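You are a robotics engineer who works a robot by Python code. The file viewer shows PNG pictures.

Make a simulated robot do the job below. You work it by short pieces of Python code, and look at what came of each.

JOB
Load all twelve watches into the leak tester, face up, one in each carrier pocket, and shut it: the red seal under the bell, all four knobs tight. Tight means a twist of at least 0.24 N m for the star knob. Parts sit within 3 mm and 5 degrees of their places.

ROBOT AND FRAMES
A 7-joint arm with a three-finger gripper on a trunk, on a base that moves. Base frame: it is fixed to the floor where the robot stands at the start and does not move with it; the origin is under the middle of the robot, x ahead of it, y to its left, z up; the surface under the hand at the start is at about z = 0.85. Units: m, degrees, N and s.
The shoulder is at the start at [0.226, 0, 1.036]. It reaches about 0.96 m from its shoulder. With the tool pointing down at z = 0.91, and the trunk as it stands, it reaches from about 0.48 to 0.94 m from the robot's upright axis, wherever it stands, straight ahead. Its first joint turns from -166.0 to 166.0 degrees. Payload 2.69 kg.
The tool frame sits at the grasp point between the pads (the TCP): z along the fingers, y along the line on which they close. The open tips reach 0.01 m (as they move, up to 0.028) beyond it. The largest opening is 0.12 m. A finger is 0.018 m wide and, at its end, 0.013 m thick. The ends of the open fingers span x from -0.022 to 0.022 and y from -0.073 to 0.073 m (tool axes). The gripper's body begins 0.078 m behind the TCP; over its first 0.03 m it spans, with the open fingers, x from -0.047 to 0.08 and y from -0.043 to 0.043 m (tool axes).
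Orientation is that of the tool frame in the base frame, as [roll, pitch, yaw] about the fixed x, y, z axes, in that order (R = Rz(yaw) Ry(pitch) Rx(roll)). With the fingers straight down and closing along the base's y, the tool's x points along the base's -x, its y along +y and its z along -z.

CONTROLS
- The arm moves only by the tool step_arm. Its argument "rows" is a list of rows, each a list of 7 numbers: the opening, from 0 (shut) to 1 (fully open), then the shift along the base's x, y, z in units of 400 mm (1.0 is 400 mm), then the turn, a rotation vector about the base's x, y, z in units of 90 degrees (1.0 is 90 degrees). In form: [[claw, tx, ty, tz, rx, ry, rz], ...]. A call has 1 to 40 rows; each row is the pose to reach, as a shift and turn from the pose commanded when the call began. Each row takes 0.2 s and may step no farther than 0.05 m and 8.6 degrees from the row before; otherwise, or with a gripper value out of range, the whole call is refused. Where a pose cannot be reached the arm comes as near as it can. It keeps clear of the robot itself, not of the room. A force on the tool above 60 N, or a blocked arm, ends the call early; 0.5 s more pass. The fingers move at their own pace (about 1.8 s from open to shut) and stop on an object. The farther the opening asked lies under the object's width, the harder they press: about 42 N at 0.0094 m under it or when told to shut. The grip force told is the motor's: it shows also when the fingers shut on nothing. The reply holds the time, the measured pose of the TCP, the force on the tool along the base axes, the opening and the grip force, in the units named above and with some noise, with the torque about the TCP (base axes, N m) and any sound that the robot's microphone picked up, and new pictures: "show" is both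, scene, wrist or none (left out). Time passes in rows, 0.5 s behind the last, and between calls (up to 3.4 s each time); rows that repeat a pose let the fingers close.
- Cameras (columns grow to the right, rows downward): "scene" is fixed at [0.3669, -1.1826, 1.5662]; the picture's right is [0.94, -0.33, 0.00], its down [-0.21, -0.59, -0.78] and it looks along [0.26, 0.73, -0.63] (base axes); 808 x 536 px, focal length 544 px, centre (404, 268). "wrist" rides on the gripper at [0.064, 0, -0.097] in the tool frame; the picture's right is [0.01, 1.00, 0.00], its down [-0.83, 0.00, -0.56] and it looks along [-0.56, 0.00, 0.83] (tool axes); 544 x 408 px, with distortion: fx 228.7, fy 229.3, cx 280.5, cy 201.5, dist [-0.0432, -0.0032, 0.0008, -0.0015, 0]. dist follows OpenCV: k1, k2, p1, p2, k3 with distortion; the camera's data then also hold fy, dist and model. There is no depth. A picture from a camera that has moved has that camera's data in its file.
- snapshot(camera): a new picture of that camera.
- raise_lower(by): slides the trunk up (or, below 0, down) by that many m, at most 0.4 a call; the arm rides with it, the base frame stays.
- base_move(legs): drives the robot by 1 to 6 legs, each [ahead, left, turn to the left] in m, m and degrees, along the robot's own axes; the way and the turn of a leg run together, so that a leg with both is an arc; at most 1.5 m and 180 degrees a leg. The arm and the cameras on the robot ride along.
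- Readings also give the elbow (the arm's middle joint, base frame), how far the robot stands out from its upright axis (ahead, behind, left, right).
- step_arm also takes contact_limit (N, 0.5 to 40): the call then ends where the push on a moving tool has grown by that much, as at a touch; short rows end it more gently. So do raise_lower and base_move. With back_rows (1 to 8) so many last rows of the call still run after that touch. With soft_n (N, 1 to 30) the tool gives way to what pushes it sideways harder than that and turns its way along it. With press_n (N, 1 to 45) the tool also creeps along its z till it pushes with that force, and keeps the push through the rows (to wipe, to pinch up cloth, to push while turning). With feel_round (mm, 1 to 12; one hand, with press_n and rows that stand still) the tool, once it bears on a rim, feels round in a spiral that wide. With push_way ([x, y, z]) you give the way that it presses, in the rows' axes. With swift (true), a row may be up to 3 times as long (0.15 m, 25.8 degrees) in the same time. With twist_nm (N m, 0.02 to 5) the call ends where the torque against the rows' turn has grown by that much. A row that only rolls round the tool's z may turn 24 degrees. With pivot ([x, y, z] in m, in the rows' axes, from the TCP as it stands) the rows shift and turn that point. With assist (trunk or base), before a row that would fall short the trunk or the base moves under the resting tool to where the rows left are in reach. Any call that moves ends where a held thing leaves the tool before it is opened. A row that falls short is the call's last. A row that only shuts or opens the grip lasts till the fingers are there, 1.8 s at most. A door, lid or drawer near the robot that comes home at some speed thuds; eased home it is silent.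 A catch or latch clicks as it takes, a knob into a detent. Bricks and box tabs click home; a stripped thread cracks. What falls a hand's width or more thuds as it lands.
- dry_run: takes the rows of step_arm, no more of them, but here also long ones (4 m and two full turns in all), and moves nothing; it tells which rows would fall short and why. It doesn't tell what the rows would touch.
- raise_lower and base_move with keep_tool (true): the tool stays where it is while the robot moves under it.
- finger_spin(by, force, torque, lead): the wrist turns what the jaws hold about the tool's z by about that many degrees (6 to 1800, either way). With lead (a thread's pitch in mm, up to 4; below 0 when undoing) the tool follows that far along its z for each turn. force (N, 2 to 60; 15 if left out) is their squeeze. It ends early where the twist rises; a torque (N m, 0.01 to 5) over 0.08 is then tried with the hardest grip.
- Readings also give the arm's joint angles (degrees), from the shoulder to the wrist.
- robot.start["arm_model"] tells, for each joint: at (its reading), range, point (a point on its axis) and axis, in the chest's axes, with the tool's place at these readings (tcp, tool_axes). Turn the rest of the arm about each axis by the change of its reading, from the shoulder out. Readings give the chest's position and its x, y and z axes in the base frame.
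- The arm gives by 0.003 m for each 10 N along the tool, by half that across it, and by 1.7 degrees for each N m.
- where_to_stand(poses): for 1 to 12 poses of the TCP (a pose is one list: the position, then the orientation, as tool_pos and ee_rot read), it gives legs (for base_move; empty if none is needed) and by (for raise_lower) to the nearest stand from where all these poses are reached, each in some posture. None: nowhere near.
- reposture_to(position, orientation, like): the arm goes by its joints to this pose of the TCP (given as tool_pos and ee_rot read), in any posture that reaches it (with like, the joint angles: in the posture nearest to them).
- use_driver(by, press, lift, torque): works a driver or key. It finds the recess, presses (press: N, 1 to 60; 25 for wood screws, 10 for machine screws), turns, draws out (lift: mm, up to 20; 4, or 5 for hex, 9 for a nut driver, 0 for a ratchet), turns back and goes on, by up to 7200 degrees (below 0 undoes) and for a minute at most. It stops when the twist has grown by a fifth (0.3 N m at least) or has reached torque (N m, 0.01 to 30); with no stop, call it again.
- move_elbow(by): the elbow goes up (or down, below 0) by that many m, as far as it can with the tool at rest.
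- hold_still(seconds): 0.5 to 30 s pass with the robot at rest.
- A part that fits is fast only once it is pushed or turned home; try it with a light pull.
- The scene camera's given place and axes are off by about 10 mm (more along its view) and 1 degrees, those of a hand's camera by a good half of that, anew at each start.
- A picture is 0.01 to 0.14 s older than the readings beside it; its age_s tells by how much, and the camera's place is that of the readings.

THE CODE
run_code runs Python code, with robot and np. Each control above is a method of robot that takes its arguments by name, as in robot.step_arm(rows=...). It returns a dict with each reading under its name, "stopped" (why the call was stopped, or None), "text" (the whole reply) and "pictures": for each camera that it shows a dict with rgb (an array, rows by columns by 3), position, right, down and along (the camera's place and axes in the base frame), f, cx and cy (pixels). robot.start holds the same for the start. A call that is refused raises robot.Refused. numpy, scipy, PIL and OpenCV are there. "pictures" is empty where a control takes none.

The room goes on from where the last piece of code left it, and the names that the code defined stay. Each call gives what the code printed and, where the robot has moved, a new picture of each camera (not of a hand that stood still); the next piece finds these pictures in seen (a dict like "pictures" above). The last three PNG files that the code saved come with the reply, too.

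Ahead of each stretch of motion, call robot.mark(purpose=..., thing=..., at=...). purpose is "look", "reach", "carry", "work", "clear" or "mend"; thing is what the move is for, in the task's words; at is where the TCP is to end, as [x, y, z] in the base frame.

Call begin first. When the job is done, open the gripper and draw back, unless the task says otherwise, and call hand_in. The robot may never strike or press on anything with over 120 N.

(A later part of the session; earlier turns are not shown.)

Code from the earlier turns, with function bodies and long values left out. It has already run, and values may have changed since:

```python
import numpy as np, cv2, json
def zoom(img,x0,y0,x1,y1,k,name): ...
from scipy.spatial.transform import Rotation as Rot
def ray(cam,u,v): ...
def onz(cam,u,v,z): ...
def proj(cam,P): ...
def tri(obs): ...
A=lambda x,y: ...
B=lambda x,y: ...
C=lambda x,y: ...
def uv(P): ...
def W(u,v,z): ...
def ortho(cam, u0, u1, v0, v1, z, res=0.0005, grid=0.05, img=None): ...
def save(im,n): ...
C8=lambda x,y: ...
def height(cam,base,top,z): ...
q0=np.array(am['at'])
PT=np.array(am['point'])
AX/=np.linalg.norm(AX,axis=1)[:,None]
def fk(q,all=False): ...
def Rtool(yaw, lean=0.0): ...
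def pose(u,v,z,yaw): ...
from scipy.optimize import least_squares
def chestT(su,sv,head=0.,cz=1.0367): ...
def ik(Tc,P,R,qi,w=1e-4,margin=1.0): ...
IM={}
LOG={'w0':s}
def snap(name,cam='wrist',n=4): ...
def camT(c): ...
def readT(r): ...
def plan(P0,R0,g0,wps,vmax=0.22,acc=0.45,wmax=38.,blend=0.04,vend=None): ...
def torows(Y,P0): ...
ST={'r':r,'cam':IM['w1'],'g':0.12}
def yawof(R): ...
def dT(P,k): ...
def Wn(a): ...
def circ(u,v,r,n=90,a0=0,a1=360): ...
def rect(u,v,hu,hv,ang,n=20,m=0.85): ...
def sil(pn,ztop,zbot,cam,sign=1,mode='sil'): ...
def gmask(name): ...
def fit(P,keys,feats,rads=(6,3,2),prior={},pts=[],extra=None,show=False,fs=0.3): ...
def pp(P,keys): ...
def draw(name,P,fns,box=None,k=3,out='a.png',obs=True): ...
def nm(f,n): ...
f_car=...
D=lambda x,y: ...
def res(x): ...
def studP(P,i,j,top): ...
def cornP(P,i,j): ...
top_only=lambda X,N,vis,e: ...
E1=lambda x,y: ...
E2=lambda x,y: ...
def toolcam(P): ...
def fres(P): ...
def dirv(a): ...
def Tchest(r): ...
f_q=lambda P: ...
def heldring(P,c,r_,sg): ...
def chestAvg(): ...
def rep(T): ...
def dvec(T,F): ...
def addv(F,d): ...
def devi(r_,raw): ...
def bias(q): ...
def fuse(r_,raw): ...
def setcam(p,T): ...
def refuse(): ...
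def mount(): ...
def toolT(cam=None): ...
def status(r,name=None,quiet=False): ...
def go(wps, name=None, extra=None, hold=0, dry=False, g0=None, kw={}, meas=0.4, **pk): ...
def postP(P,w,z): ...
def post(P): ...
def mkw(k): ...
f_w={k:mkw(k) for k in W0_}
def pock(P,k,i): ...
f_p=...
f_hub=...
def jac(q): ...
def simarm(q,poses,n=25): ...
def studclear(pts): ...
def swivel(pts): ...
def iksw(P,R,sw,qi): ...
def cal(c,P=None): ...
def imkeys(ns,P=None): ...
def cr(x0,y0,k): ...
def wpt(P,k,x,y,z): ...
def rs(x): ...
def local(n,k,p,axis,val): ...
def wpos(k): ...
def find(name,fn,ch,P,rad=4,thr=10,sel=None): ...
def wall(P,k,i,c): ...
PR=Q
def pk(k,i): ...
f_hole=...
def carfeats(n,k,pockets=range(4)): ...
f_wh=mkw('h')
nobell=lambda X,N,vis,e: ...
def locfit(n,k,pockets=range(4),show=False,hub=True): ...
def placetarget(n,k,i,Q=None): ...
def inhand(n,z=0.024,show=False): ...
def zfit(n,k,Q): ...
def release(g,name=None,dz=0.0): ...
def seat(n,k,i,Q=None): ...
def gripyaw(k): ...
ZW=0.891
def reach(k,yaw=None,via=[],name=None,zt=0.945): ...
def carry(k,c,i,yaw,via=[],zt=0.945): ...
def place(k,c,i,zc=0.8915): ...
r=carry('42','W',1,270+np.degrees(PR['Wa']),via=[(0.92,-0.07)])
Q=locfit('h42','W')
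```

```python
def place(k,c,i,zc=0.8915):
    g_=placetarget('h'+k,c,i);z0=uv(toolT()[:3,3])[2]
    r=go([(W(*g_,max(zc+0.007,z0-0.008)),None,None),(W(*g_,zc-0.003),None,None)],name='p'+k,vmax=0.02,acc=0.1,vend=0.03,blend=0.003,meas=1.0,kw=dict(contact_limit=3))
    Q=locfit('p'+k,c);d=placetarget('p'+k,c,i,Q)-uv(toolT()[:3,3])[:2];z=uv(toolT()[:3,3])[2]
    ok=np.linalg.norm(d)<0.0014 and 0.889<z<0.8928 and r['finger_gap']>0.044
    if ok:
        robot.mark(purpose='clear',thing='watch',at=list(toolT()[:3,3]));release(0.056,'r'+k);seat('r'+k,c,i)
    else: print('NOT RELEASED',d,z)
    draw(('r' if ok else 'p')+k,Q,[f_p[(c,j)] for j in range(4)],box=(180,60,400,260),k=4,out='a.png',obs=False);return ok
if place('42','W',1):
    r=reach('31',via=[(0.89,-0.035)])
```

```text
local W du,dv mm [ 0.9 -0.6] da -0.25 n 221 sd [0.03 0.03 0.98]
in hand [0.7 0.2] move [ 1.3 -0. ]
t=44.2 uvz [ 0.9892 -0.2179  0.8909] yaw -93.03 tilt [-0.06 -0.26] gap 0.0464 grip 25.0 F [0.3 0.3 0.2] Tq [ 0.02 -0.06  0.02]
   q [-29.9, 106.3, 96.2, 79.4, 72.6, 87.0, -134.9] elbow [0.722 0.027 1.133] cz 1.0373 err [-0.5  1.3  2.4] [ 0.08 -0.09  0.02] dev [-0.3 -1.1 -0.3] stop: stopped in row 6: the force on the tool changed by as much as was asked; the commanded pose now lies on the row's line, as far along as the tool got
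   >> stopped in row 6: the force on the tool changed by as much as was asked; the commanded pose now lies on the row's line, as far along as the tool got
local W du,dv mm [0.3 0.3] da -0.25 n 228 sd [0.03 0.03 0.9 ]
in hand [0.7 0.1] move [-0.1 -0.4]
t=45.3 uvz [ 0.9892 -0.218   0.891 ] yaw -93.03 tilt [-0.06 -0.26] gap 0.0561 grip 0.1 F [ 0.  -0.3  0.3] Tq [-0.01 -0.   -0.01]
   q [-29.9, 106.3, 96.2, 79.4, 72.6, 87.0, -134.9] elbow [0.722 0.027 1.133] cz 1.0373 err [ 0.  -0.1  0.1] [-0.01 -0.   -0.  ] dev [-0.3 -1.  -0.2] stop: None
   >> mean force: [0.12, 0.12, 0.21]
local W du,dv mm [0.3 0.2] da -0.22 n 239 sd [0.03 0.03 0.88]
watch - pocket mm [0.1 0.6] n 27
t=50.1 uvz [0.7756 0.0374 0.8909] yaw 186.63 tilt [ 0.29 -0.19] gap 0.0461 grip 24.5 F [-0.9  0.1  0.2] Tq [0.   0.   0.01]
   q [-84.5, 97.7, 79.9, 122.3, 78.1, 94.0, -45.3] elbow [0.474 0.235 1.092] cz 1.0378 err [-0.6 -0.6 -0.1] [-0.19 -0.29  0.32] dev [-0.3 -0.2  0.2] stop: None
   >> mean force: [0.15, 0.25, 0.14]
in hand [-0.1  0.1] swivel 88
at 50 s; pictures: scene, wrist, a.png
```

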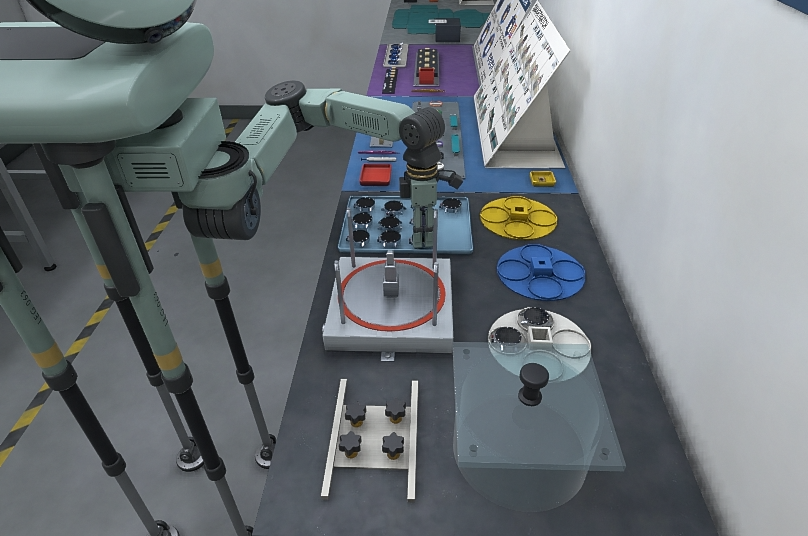

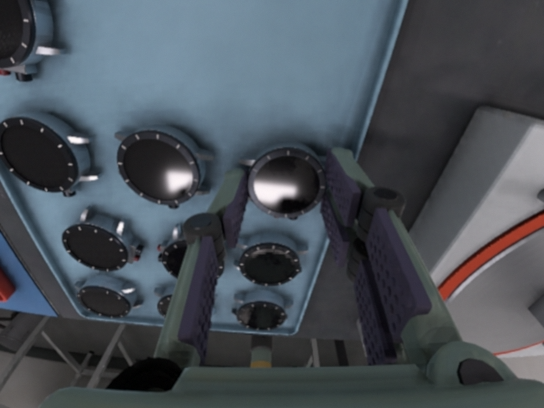

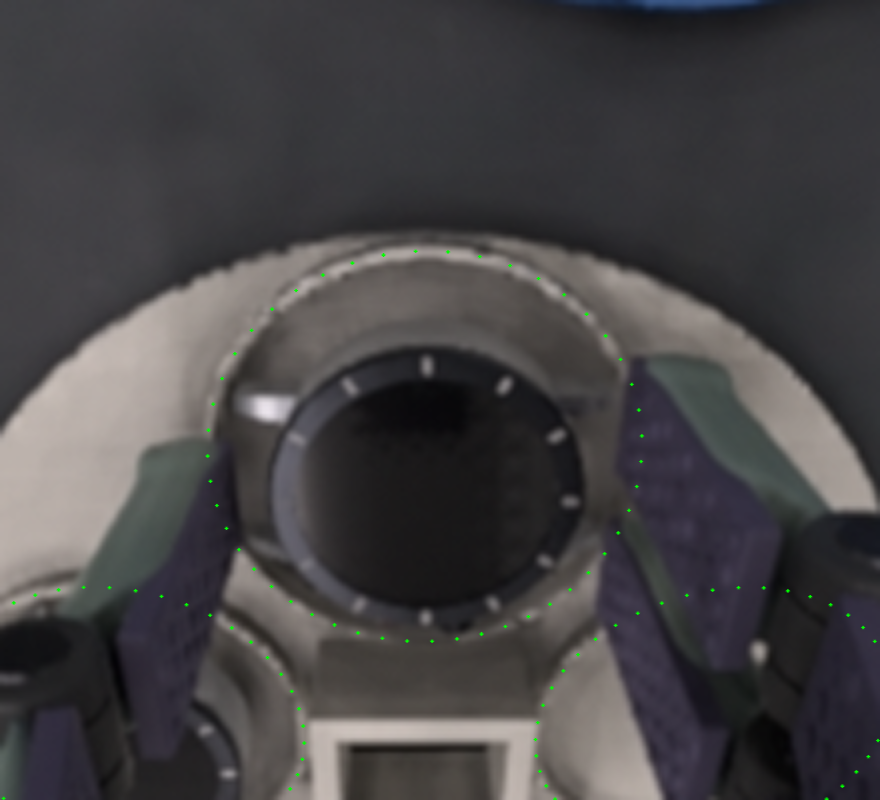

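```python
def armframes(r_,q=None):
    q=r_['joint angles'] if q is None else q;Tc=Tchest(r_);T=np.eye(4);out=[]
    for i in range(7):
        M=Tc@T;out.append(((M@np.r_[PT[i],1])[:3],M[:3,:3]@AX[i]))
        R=Rot.from_rotvec(AX[i]*np.radians(q[i]-q0[i])).as_matrix();M=np.eye(4);M[:3,:3]=R;M[:3,3]=PT[i]-R@PT[i];T=T@M
    return out
def boxpts(fr,a):
    p,ax=fr[2];e=fr[3][1];f=np.cross(ax,e);return np.array([p+ax*t+e*i*a+f*j*a for t in np.linspace(0,0.2,15) for i in (-1,1) for j in (-1,1)])
snap('sx','scene',3);fr=armframes(ST['r'])
draw('sx',PR,[boxpts(fr,0.035),np.array([f[0] for f in fr])],box=(170,60,400,260),k=5,out='a.png',obs=False)
fr=armframes(LOG['w8'])
draw('s8',PR,[boxpts(fr,0.035),np.array([f[0] for f in fr])],box=(170,60,400,260),k=5,out='b.png',obs=False)
def clear2(r_,q=None):
    fr=armframes(r_,q);p,ax=fr[2];X=p+np.linspace(-0.05,0.26,60)[:,None]*ax;p5,ax5=fr[4];Y=p5+np.linspace(-0.12,0.24,60)[:,None]*ax5
    S_=np.array([studP(PR,i,j,1) for i in (-1,1) for j in (-1,1)])
    return [round(float(np.linalg.norm(A_[:,None]-S_[None],axis=2).min()),3) for A_ in (X,Y)]
for sw in (70,76,82):
    for n_,P_,y in [('W0',pk('W',0),177),('W3',pk('W',3),267),('hub',(0.986,-0.274),177)]:
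        q,pts,e=iksw(W(*P_,0.891),Rtool(y),sw,np.array([-40,100,85,70,80,92,-50.]));print(sw,n_,clear2(ST['r'],q),end=' | ')
    print()
```

```text
70 W0 [0.087, 0.12] | 70 W3 [0.095, 0.127] | 70 hub [0.111, 0.13] | 
76 W0 [0.079, 0.107] | 76 W3 [0.085, 0.111] | 76 hub [0.103, 0.118] | 
82 W0 [0.07, 0.095] | 82 W3 [0.075, 0.095] | 82 hub [0.095, 0.105] |
at 50 s; pictures: a.png, b.png
```

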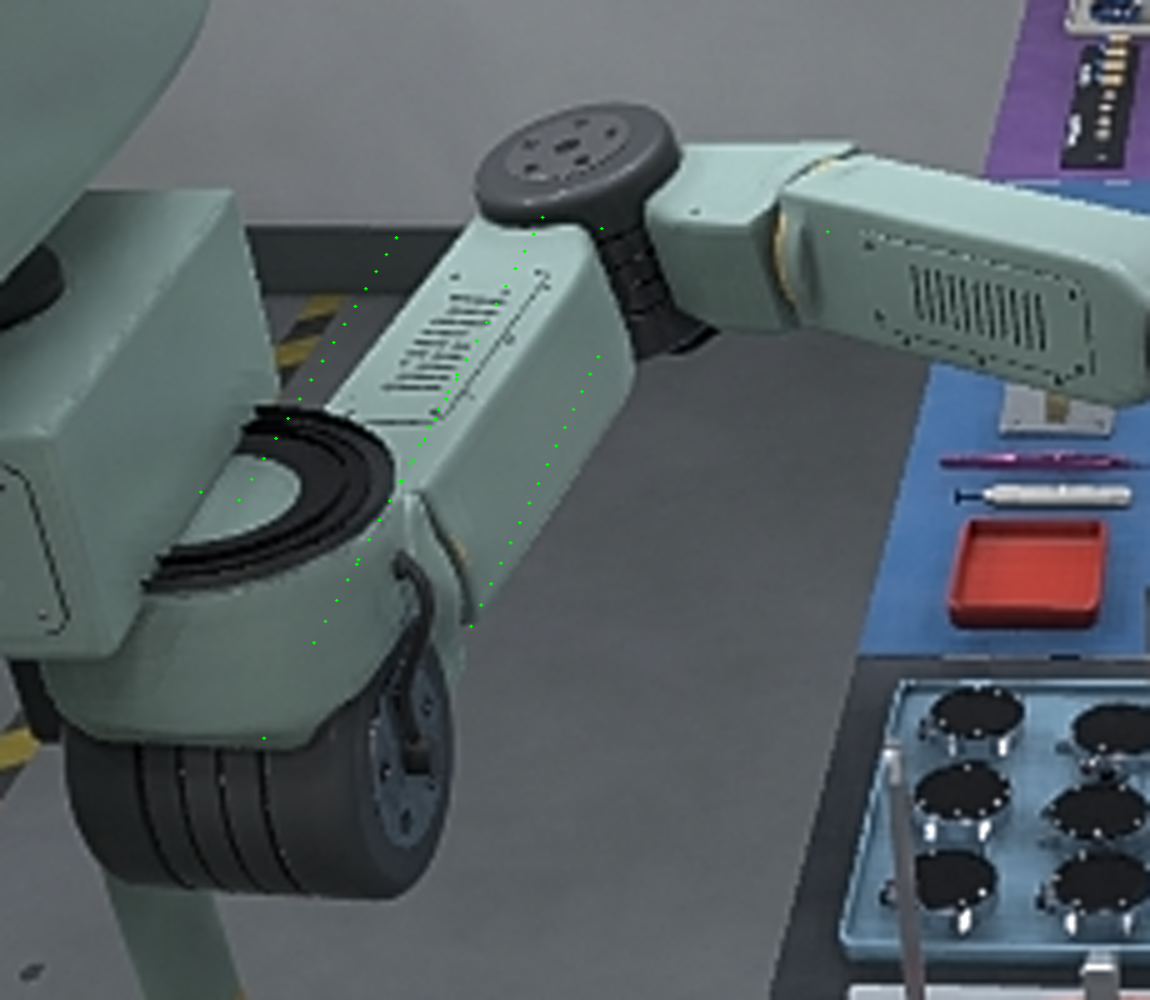

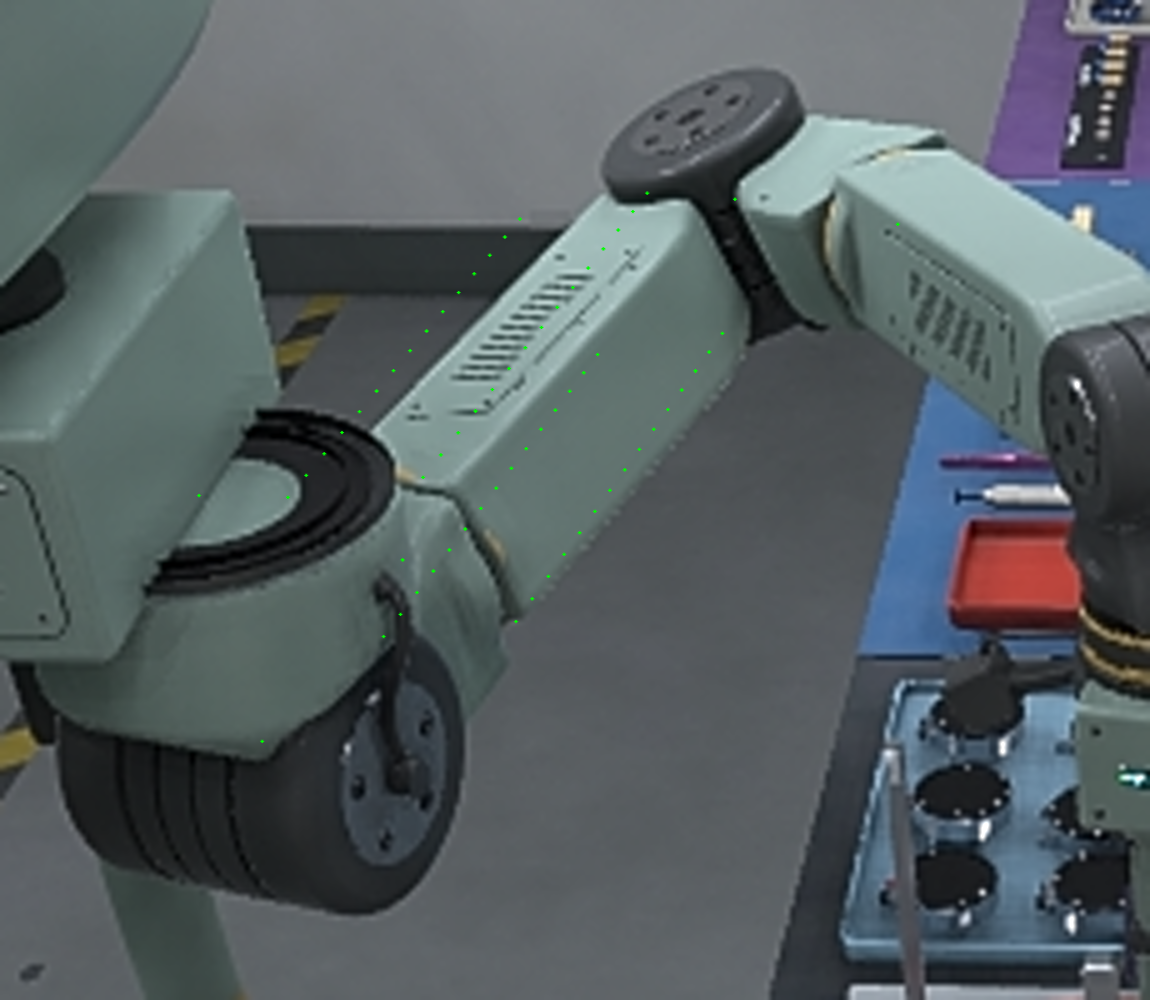

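```python
PR['Wa']-=np.radians(0.15)
r=carry('31','W',3,270+np.degrees(PR['Wa']),via=[(0.92,-0.035)]);print('swivel',swivel(fk(r['joint angles'],True)[1]))
Q=locfit('h31','W');placetarget('h31','W',3,Q)
draw('h31',Q,[f_p[('W',i)] for i in range(4)]+[f_car['W'],f_hub['W'],f_hole['W']],k=2.5,out='a.png');
```

```text
t=54.1 uvz [ 0.9832 -0.331   0.9043] yaw -92.78 tilt [0.18 0.02] gap 0.0461 grip 24.2 F [ 0.5 -0.   0. ] Tq [-0.02 -0.01  0.  ]
   q [-15.5, 107.3, 97.7, 72.0, 71.3, 88.2, -142.0] elbow [ 0.746 -0.057  1.137] cz 1.0375 err [ 0.2 -0.9  0.3] [ 0.01 -0.18  0.16] dev [-0.3  0.1 -1.5] stop: None
stud dist 0.080
swivel 73.60557909905744
local W du,dv mm [ 0.4 -0.5] da 0.01 n 212 sd [0.02 0.02 0.53]
in hand [-0.   0.2] move [0.  0.4]
at 54 s; pictures: scene, wrist, a.png
```

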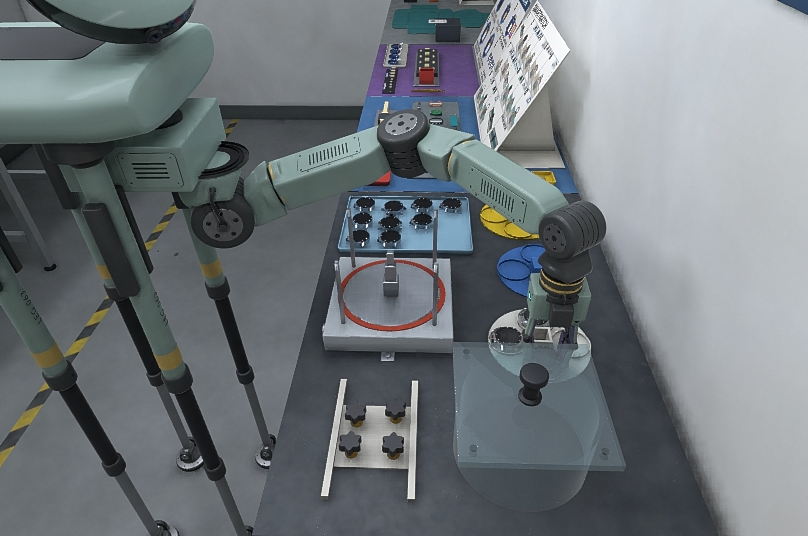

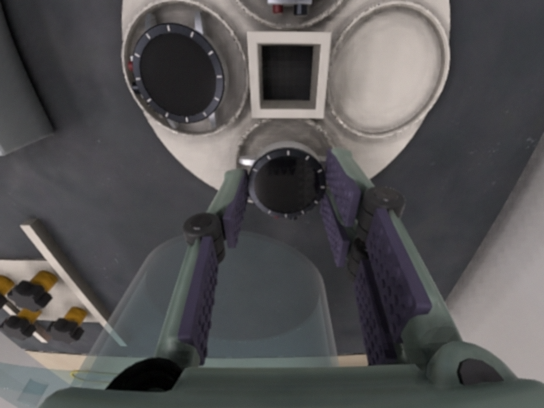

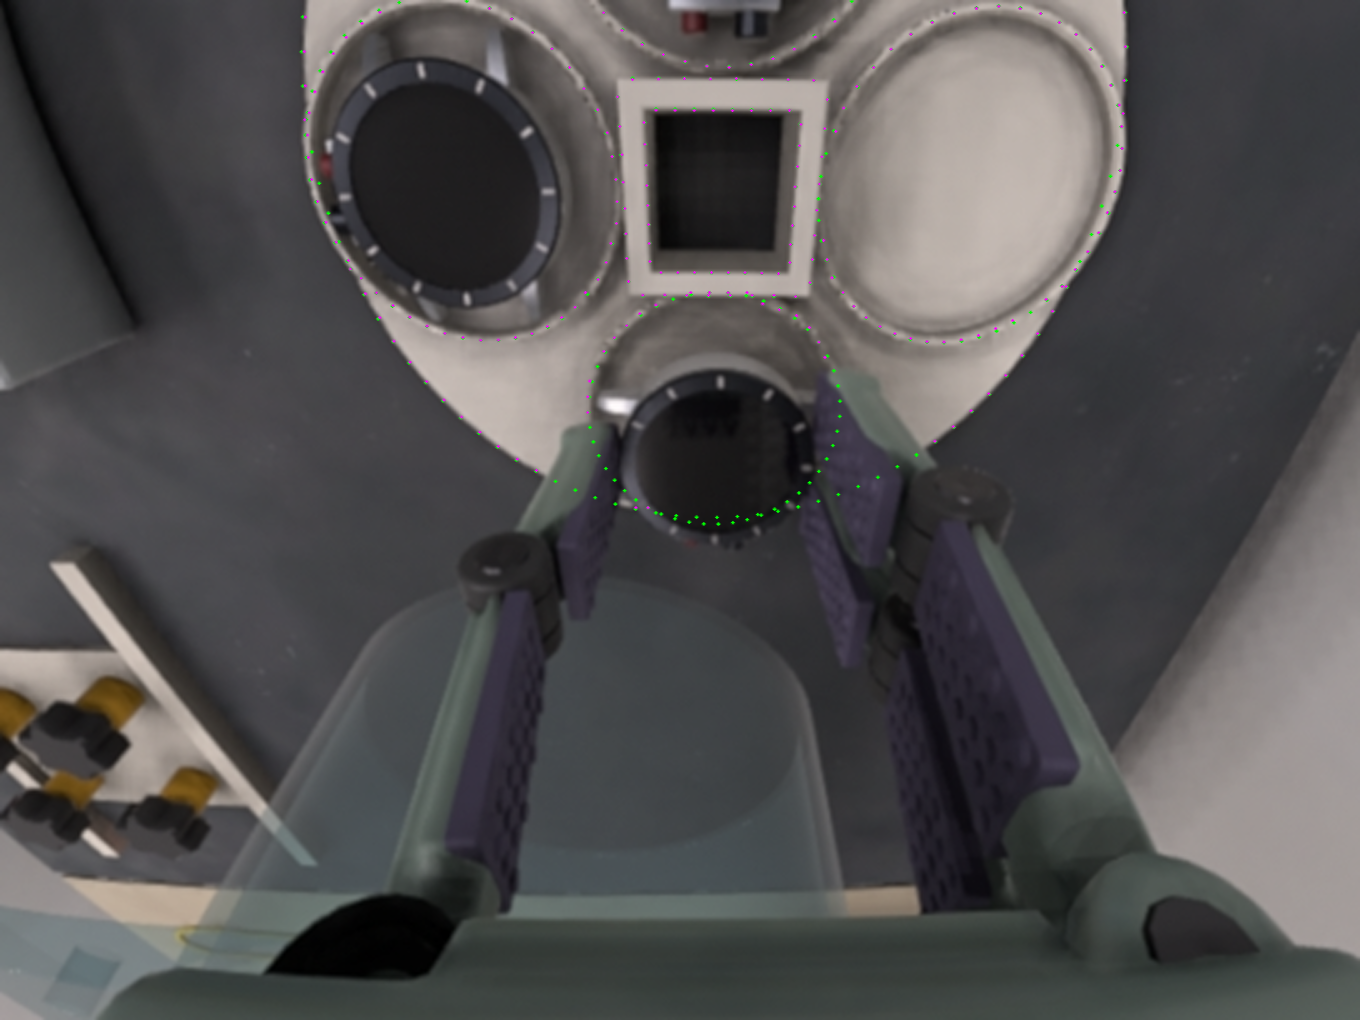

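```python
if place('31','W',3):
    r=reach('32',via=[(0.915,-0.05)])
```

```text
local W du,dv mm [ 0.4 -0.5] da 0.01 n 212 sd [0.02 0.02 0.53]
in hand [-0.   0.2] move [0.  0.4]
t=55.8 uvz [ 0.9825 -0.3309  0.8914] yaw -92.86 tilt [0.07 0.08] gap 0.0461 grip 24.0 F [ 0.5 -0.9  0.6] Tq [ 0.01 -0.01 -0.02]
   q [-15.6, 106.4, 98.4, 72.7, 71.9, 87.2, -142.3] elbow [ 0.749 -0.056  1.135] cz 1.0375 err [-0.7 -0.3  2.9] [ 0.06  0.11 -0.07] dev [ 0.4 -0.2  0.8] stop: stopped in row 6: the force on the tool changed by as much as was asked; the commanded pose now lies on the row's line, as far along as the tool got
   >> stopped in row 6: the force on the tool changed by as much as was asked; the commanded pose now lies on the row's line, as far along as the tool got
local W du,dv mm [-0.1 -0.4] da -0.11 n 205 sd [0.02 0.02 0.66]
in hand [-0.1  0.2] move [0.1 0.4]
t=56.3 uvz [ 0.9829 -0.3307  0.8916] yaw -92.78 tilt [0.1  0.06] gap 0.0562 grip 0.0 F [ 0.7 -1.2 -0.1] Tq [-0.03 -0.01  0.02]
   q [-15.6, 106.4, 98.4, 72.6, 71.9, 87.2, -142.3] elbow [ 0.749 -0.056  1.135] cz 1.0375 err [0.5 0.2 0.3] [-0.02 -0.03  0.08] dev [-0.  -0.5  0.6] stop: None
   >> mean force: [-0.1, -0.21, -0.21]
local W du,dv mm [ 0.2 -0.2] da -0.04 n 211 sd [0.02 0.02 0.57]
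watch - pocket mm [ 0.1 -0.3] n 34
t=61.4 uvz [0.7786 0.1109 0.8914] yaw 172.53 tilt [0.17 0.22] gap 0.0463 grip 24.7 F [-0.1 -0.3  0. ] Tq [-0.01  0.03 -0.01]
   q [-89.7, 99.0, 81.5, 115.4, 78.5, 93.7, -19.0] elbow [0.442 0.239 1.098] cz 1.0352 err [1.1 1.1 0.4] [ 0.22 -0.17 -0.01] dev [ 0.2 -1.1 -0.3] stop: None
   >> mean force: [0.36, 0.02, 0.14]
in hand [-0.8  0.2] swivel 87
at 61 s; pictures: scene, wrist, a.png
```

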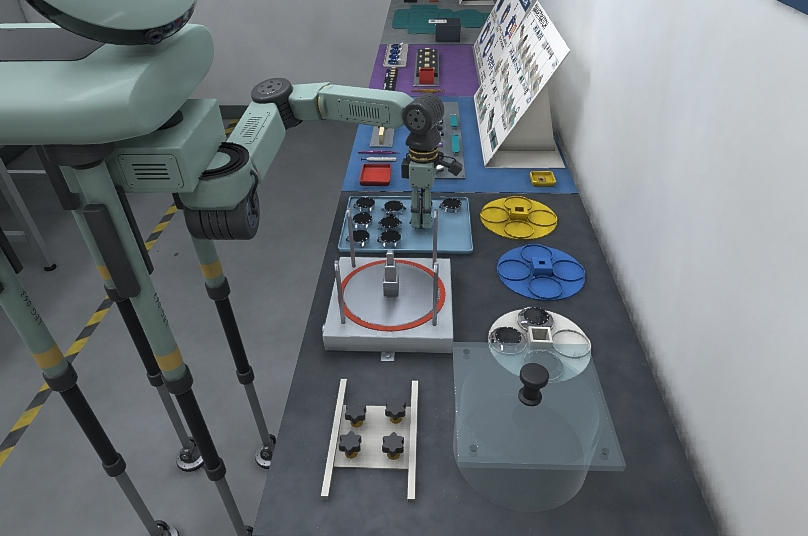

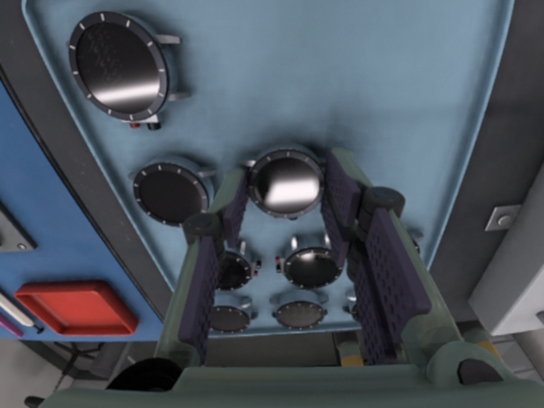

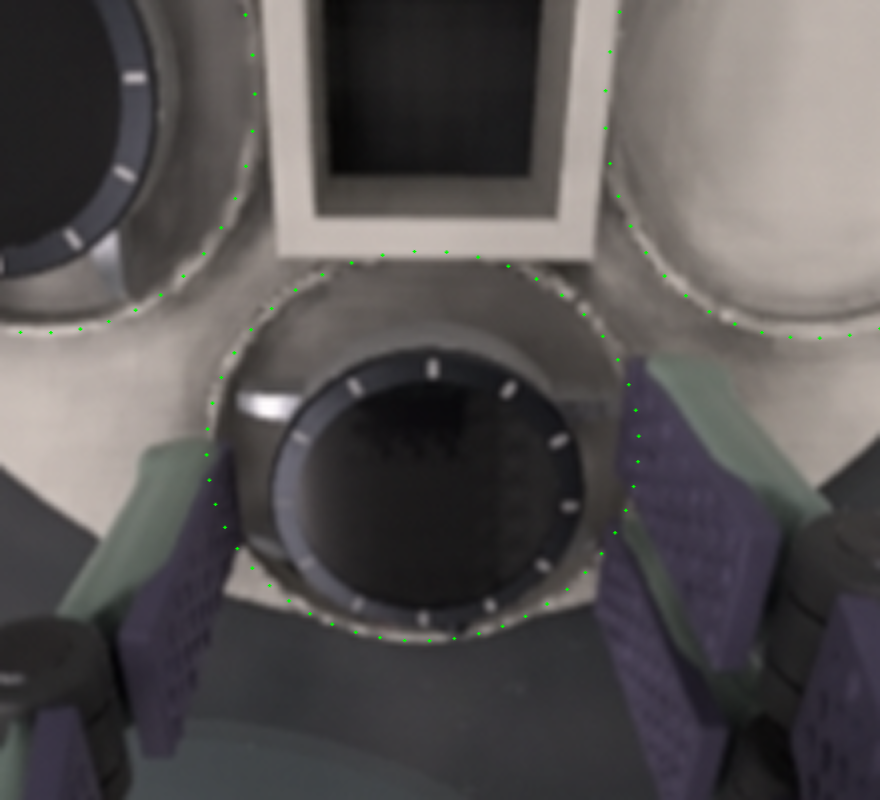

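```python
r=carry('32','W',0,180+np.degrees(PR['Wa']))
Tc=Tchest(r);pts=(Tc[:3,:3]@fk(r['joint angles'],True)[1].T).T+Tc[:3,3]
if studclear(pts)>0.064: place('32','W',0)
```

```text
t=65.6 uvz [ 1.0433 -0.2765  0.903 ] yaw 176.84 tilt [-0.    0.06] gap 0.0463 grip 24.5 F [0.3 0.4 0. ] Tq [0.   0.02 0.  ]
   q [-14.6, 102.7, 94.5, 57.5, 76.9, 93.1, -39.3] elbow [ 0.752 -0.06   1.113] cz 1.0351 err [ 0.5  0.4 -1. ] [ 0.06  0.   -0.21] dev [-0.4 -0.3  0.4] stop: None
stud dist 0.062
at 66 s; pictures: scene, wrist
```

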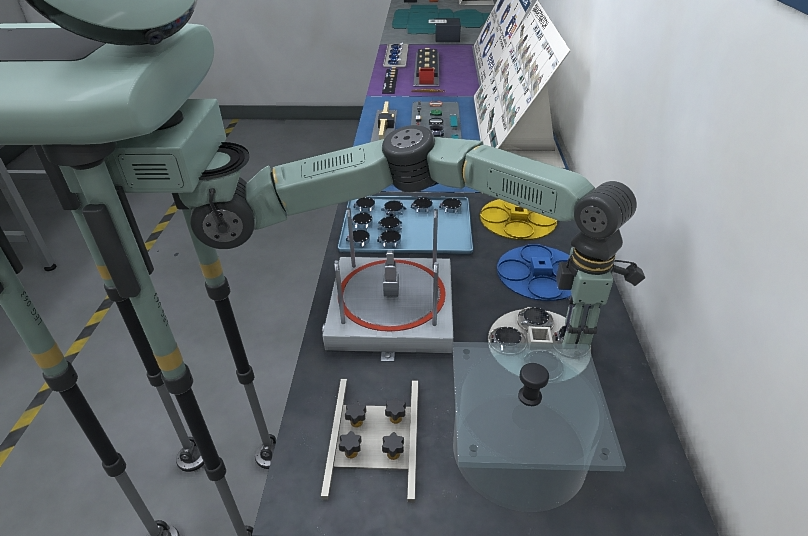

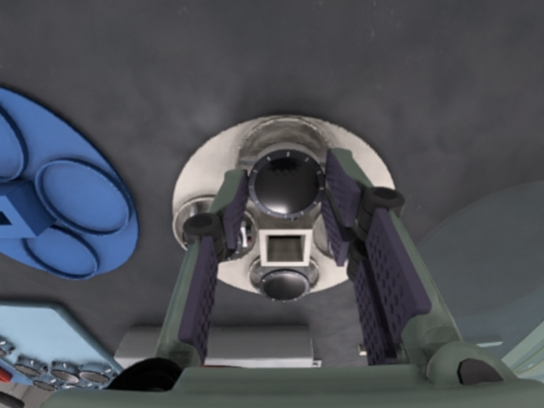

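```python
place('32','W',0)
# post geometry from earlier views, for the carrier that comes next
PR.update(dh=0.006,p1=0.013,p2=0.0088,p3=0.0053,h1=0.0365,h2=0.0685,h3=0.099)
draw('w6',PR,[post(PR)],box=(0,135,180,330),k=7,out='b.png',obs=False);
draw('w5',PR,[post(PR)],box=(415,55,525,120),k=12,out='c.png',obs=False);
```

```text
local W du,dv mm [0.4 0.5] da -0.04 n 217 sd [0.04 0.04 0.93]
in hand [-0.9  0.1] move [-0. -0.]
t=67.4 uvz [ 1.043 -0.276  0.892] yaw 176.94 tilt [-0.03  0.04] gap 0.0463 grip 24.8 F [-0.  -0.2  1.4] Tq [-0.01 -0.01 -0.01]
   q [-14.9, 101.9, 94.9, 58.2, 77.3, 92.2, -39.7] elbow [ 0.757 -0.058  1.107] cz 1.0352 err [-0.2  0.5  3.5] [-0.02  0.02  0.1 ] dev [-1.  -0.3  0.1] stop: stopped in row 6: the force on the tool changed by as much as was asked; the commanded pose now lies on the row's line, as far along as the tool got
   >> stopped in row 6: the force on the tool changed by as much as was asked; the commanded pose now lies on the row's line, as far along as the tool got
local W du,dv mm [0.2 0.9] da 0.05 n 224 sd [0.03 0.03 0.86]
in hand [-0.9  0.1] move [ 0.1 -0. ]
t=68.7 uvz [ 1.0433 -0.2752  0.8931] yaw 176.94 tilt [-0.01  0.1 ] gap 0.0559 grip 0.1 F [0.3 1.1 0.3] Tq [-0.   -0.02  0.02]
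   q [-14.9, 102.0, 94.9, 58.1, 77.3, 92.3, -39.6] elbow [ 0.757 -0.058  1.107] cz 1.0352 err [0.3 0.8 1.1] [ 0.07 -0.02 -0.  ] dev [-1.  -0.7 -0.2] stop: None
   >> mean force: [-0.13, -0.06, 0.39]
local W du,dv mm [0.5 1.6] da 0.08 n 228 sd [0.03 0.03 0.83]
watch - pocket mm [-0.3 -0. ] n 27
at 69 s; pictures: scene, wrist, a.png, b.png, c.png
```

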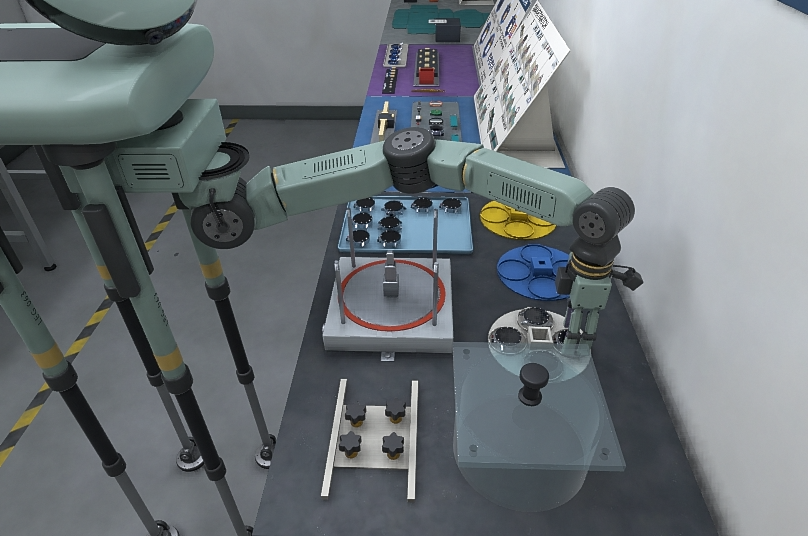

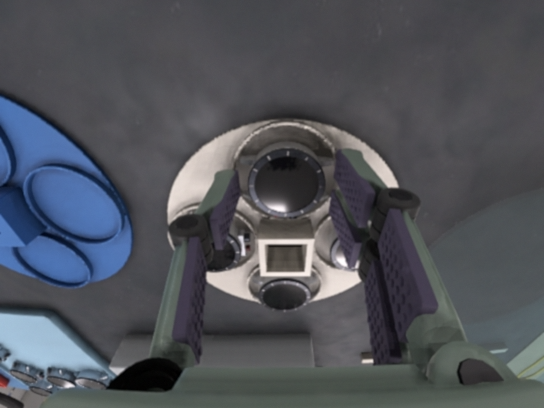

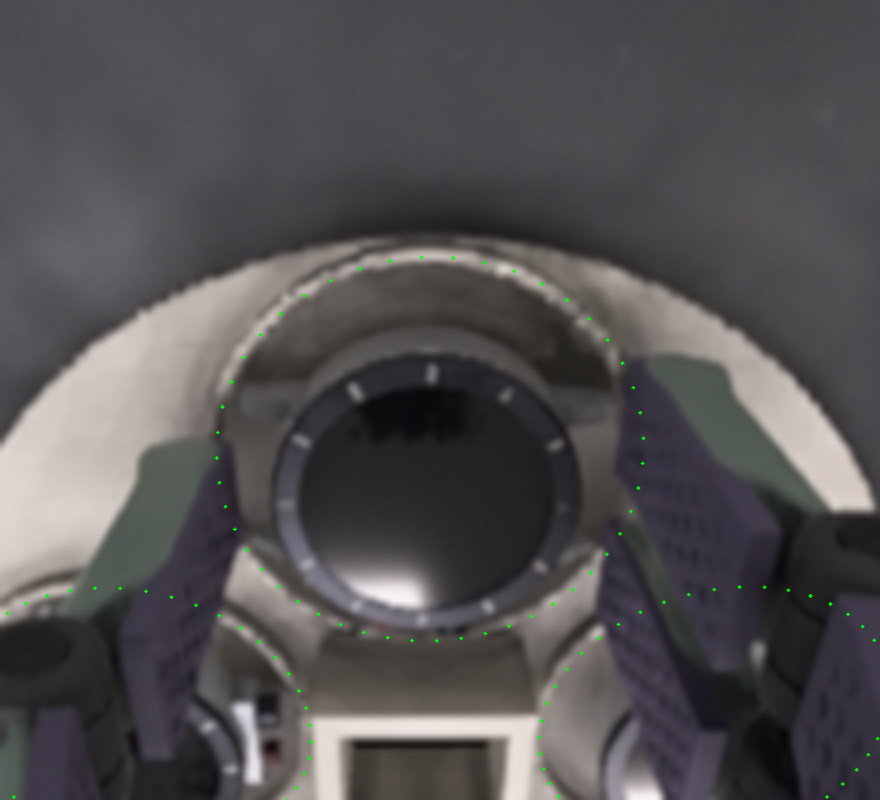

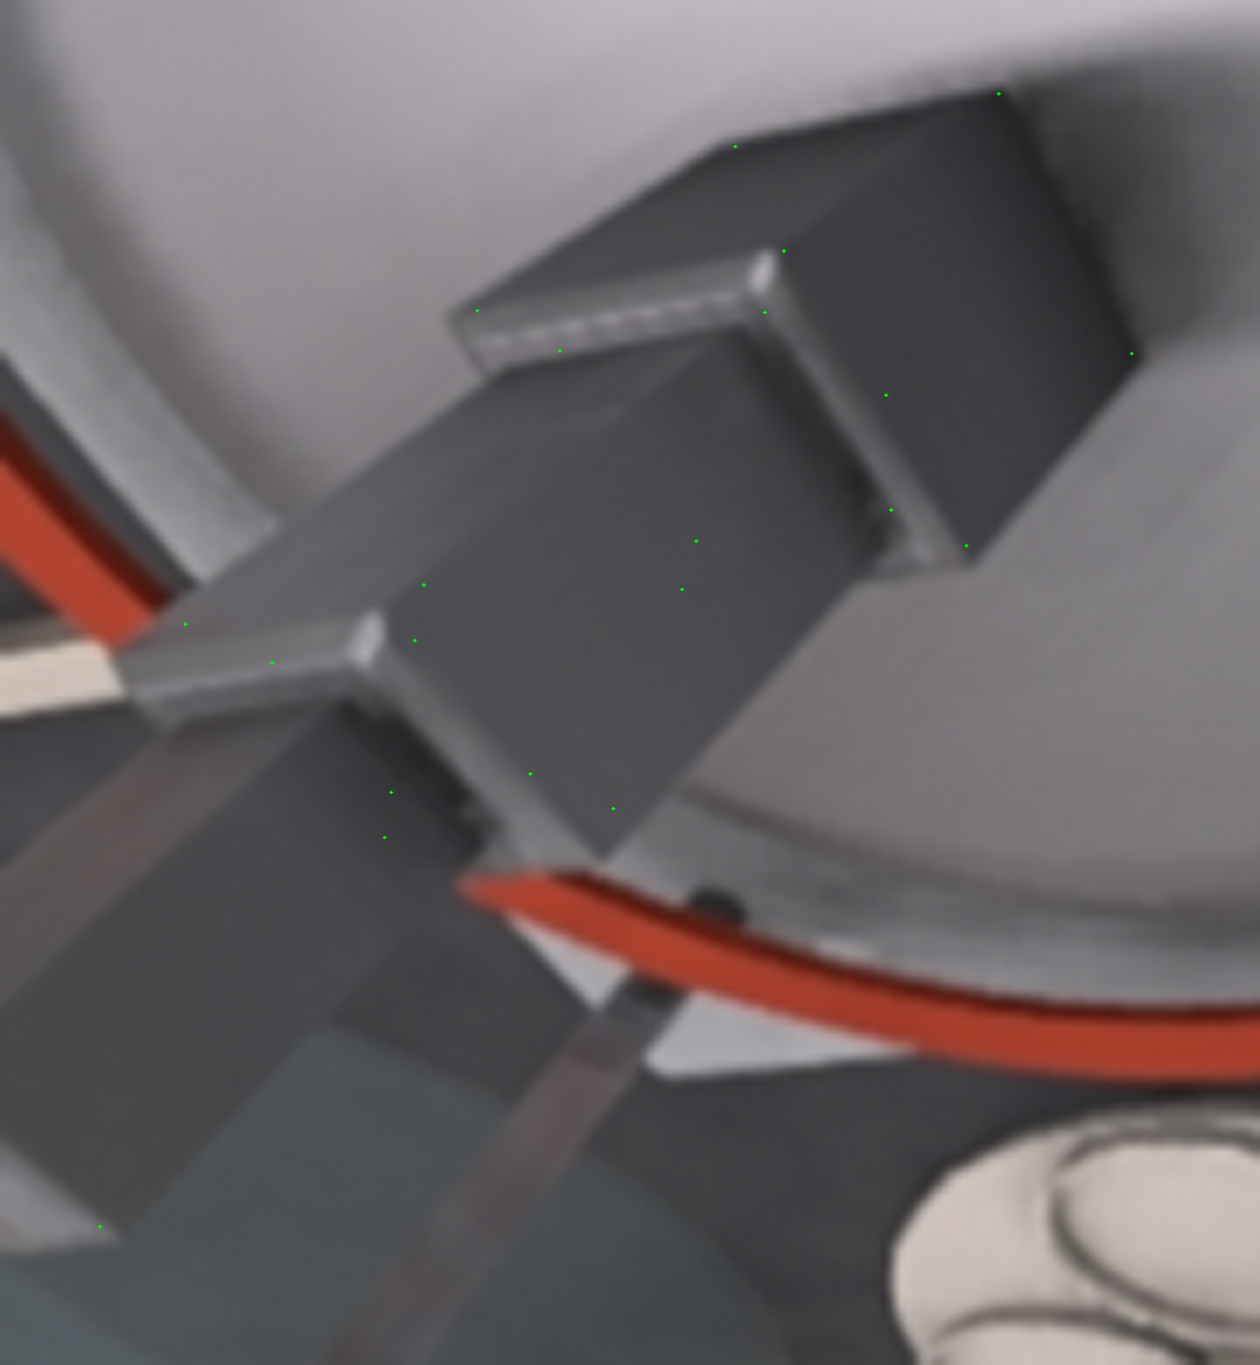

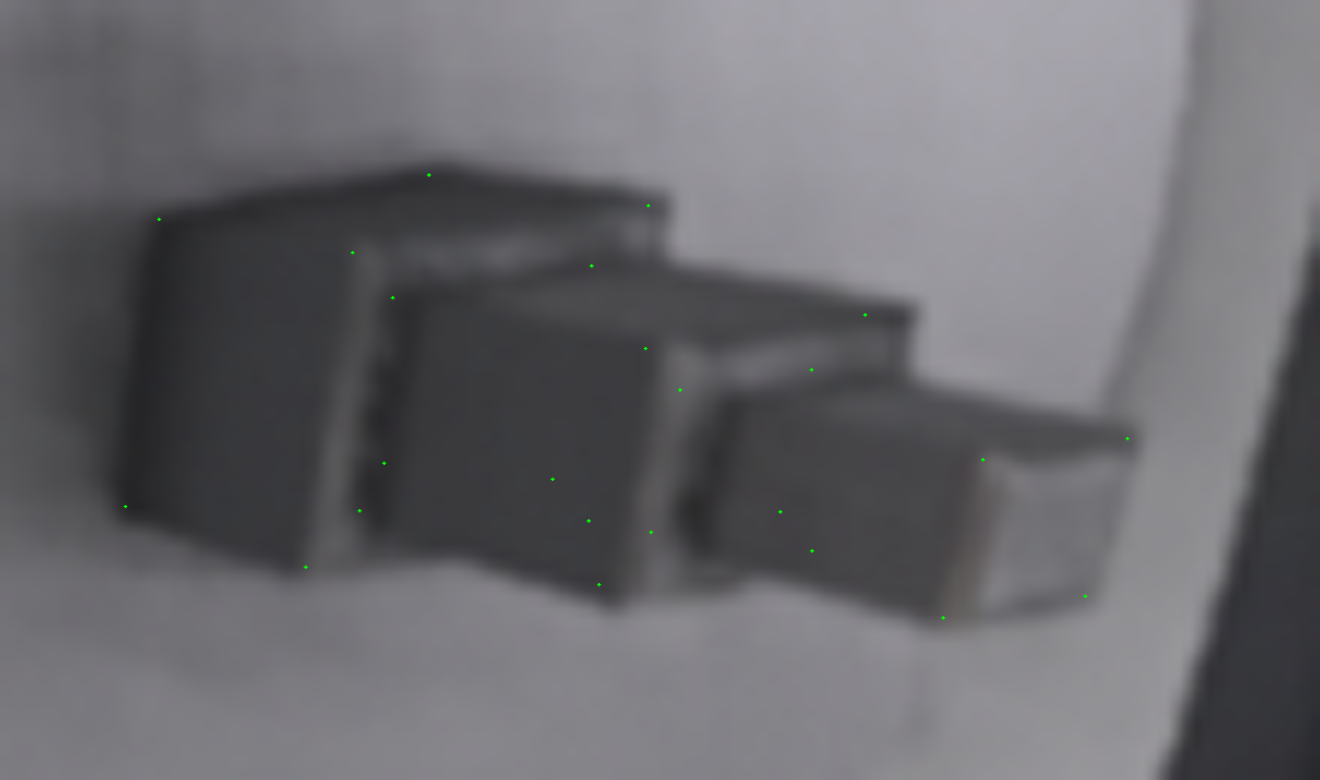

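```python
G6,G5=cr(0,135,7),cr(415,55,12)
PO=[('w6',1,'dh',-1,-1,G6(725,140)),('w6',1,'dh',-1,1,G6(1003,85)),('w6',1,'dh',1,1,G6(1143,355)),('w6',1,'h1',-1,-1,G6(447,318)),('w6',1,'h1',-1,1,G6(772,252)),('w6',1,'h1',1,1,G6(972,567)),
('w6',2,'h2',-1,-1,G6(108,660)),('w6',2,'h2',-1,1,G6(380,610)),('w6',2,'h2',1,1,G6(603,868)),('w6',3,'h3',1,1,G6(122,1238)),
('w5',1,'dh',-1,-1,G5(152,215)),('w5',1,'dh',1,-1,G5(113,512)),('w5',1,'dh',-1,1,G5(440,163)),('w5',1,'h1',-1,-1,G5(358,243)),('w5',1,'h1',1,-1,G5(300,573)),('w5',1,'h1',-1,1,G5(670,195)),
('w5',2,'h2',-1,-1,G5(665,338)),('w5',2,'h2',1,-1,G5(617,608)),('w5',2,'h2',-1,1,G5(917,303)),('w5',3,'h3',-1,-1,G5(985,450)),('w5',3,'h3',1,-1,G5(940,628)),('w5',3,'h3',-1,1,G5(1140,428))]
def pc(P,s_,h,i,j):
    c,sn=np.cos(P['ta']),np.sin(P['ta']);w=P['p%d'%s_];return W(P['tu']+c*i*w-sn*j*w,P['tv']+sn*i*w+c*j*w,P['tz']+P[h])
ks=['tu','tv','ta','p1','p2','p3','dh','h1','h2','h3']
def rs(x):
    Q=dict(PR);Q.update(zip(ks,x));return np.concatenate([proj(cal(n,Q),pc(Q,s_,h,i,j))[0]-p for n,s_,h,i,j,p in PO])
so=least_squares(rs,[PR[k] for k in ks],x_scale=0.001);print(dict(zip(ks,so.x.round(4))),so.fun.round(1),[PR[k] for k in ks[:3]])
PR.update(zip(ks[3:],so.x[3:]))
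```

```text
{'tu': np.float64(0.717), 'tv': np.float64(-0.1816), 'ta': np.float64(-0.0183), 'p1': np.float64(0.0137), 'p2': np.float64(0.0099), 'p3': np.float64(0.0059), 'dh': np.float64(0.0059), 'h1': np.float64(0.0383), 'h2': np.float64(0.0723), 'h3': np.float64(0.0992)} [ 0.2  0.1  0.2 -0.1  0.2  0.5  0.  -0.3  0.3 -0.1 -0.2 -0.2 -0.2 -0.8 -0.3  0.  -0.3 -0.4 -0.2  0.   0.  -0.2  0.4  0.3 -0.2  0.2  0.1  0.4  0.8  0.7  0.3
  0.2  0.4  0.5 -0.1  0.3  0.2  0.2 -0.5  0.3 -0.4  0.2  0.1  0.1] [np.float64(0.7169120000425985), np.float64(-0.18180441806144965), np.float64(-0.020175351220346537)]
at 69 s; pictures: none, as the robot has not moved
```

```python
ZH=0.897
def hubgrip(c,yaw,name):
    p=uv(toolT()[:3,3]);h=np.array([PR[c+'u'],PR[c+'v']])
    robot.mark(purpose='reach',thing={'W':'white','Y':'yellow','B':'blue'}[c]+' carrier',at=list(W(*h,ZH)))
    r=go([(W(p[0],p[1],0.922),None,0.056),(W(*h,0.922),Rtool(yaw),0.048),(W(*h,ZH),None,0.047)],hold=1,extra=[0.02,0.02],name=name,vmax=0.12,acc=0.3,vend=0.1,blend=0.012,meas=0.3)
    return r
def hubinhand(n,c,z=0.0233,show=False,free=False):
    T=IM[n]['T'];x=uv(T[:3,3]+T[:3,:3]@[0,0,z]);P={a:b for a,b in PR.items() if not a.startswith(n+'_')}
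    y=np.radians((yawof(T[:3,:3])+45)%90-45);P.update({c+'u':x[0],c+'v':x[1],c+'a':y,'zt':x[2]-PR['hh']})
    # undo the hand's own lean, so that the fit is in the hand's axes
    Rl=Rtool(yawof(T[:3,:3]));dd=Rot.from_matrix(Rl@T[:3,:3].T).as_rotvec();P.update({n+'_'+a:v for a,v in zip('xyzabc',np.r_[0,0,0,dd])})
    x=uv(T[:3,3]+Rl@[0,0,z]);P.update({c+'u':x[0],c+'v':x[1]})
    fe=carfeats(n,c);ks=[c+'u',c+'v',c+'a']+(['zt'] if free else [])
    Q=fit(P,ks,fe,rads=(3,2,1.5),show=show)
    o=Rl.T@(W(Q[c+'u'],Q[c+'v'],Q['zt']+Q['hh'])-T[:3,3]);da=np.degrees(Q[c+'a']-y)
    print('hub top in hand mm',np.round(1000*o,1),'turn %.2f'%da);return o,da,Q
r=hubgrip('W',180+np.degrees(PR['Wa']),'gW')
o,da,Q=hubinhand('gW','W',show=True,free=True)
draw('gW',Q,[f_p[('W',i)] for i in range(4)]+[f_car['W'],f_hub['W'],f_hole['W']],box=(110,0,460,300),k=4,out='a.png');
```

```text
t=71.6 uvz [ 0.9857 -0.274   0.8974] yaw 177.22 tilt [0.21 0.26] gap 0.0381 grip 41.2 F [ 1.   3.  -0.3] Tq [ 0.06 -0.04  0.  ]
   q [-23.2, 104.2, 93.0, 76.7, 75.8, 90.5, -50.1] elbow [ 0.739 -0.01   1.122] cz 1.0352 err [-0.2  0.1  0.4] [ 0.26 -0.21  0.17] dev [-0.9 -0.5  0.4] stop: None
   >> mean force: [0.59, 1.31, 0.01]
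   gW hubW 22 med -0.01 mad 0.16
   gW holeW 32 med 0.08 mad 0.08
   gW carW 54 med 0.06 mad 0.23
   gW pW0 39 med 0.13 mad 0.18
   gW pW1 34 med -0.04 mad 0.20
   gW pW2 17 med -0.32 mad 0.41
   gW pW3 26 med -0.18 mad 0.19
hub top in hand mm [-0.2  0.1 24.7] turn -0.04
at 72 s; pictures: scene, wrist, a.png
```

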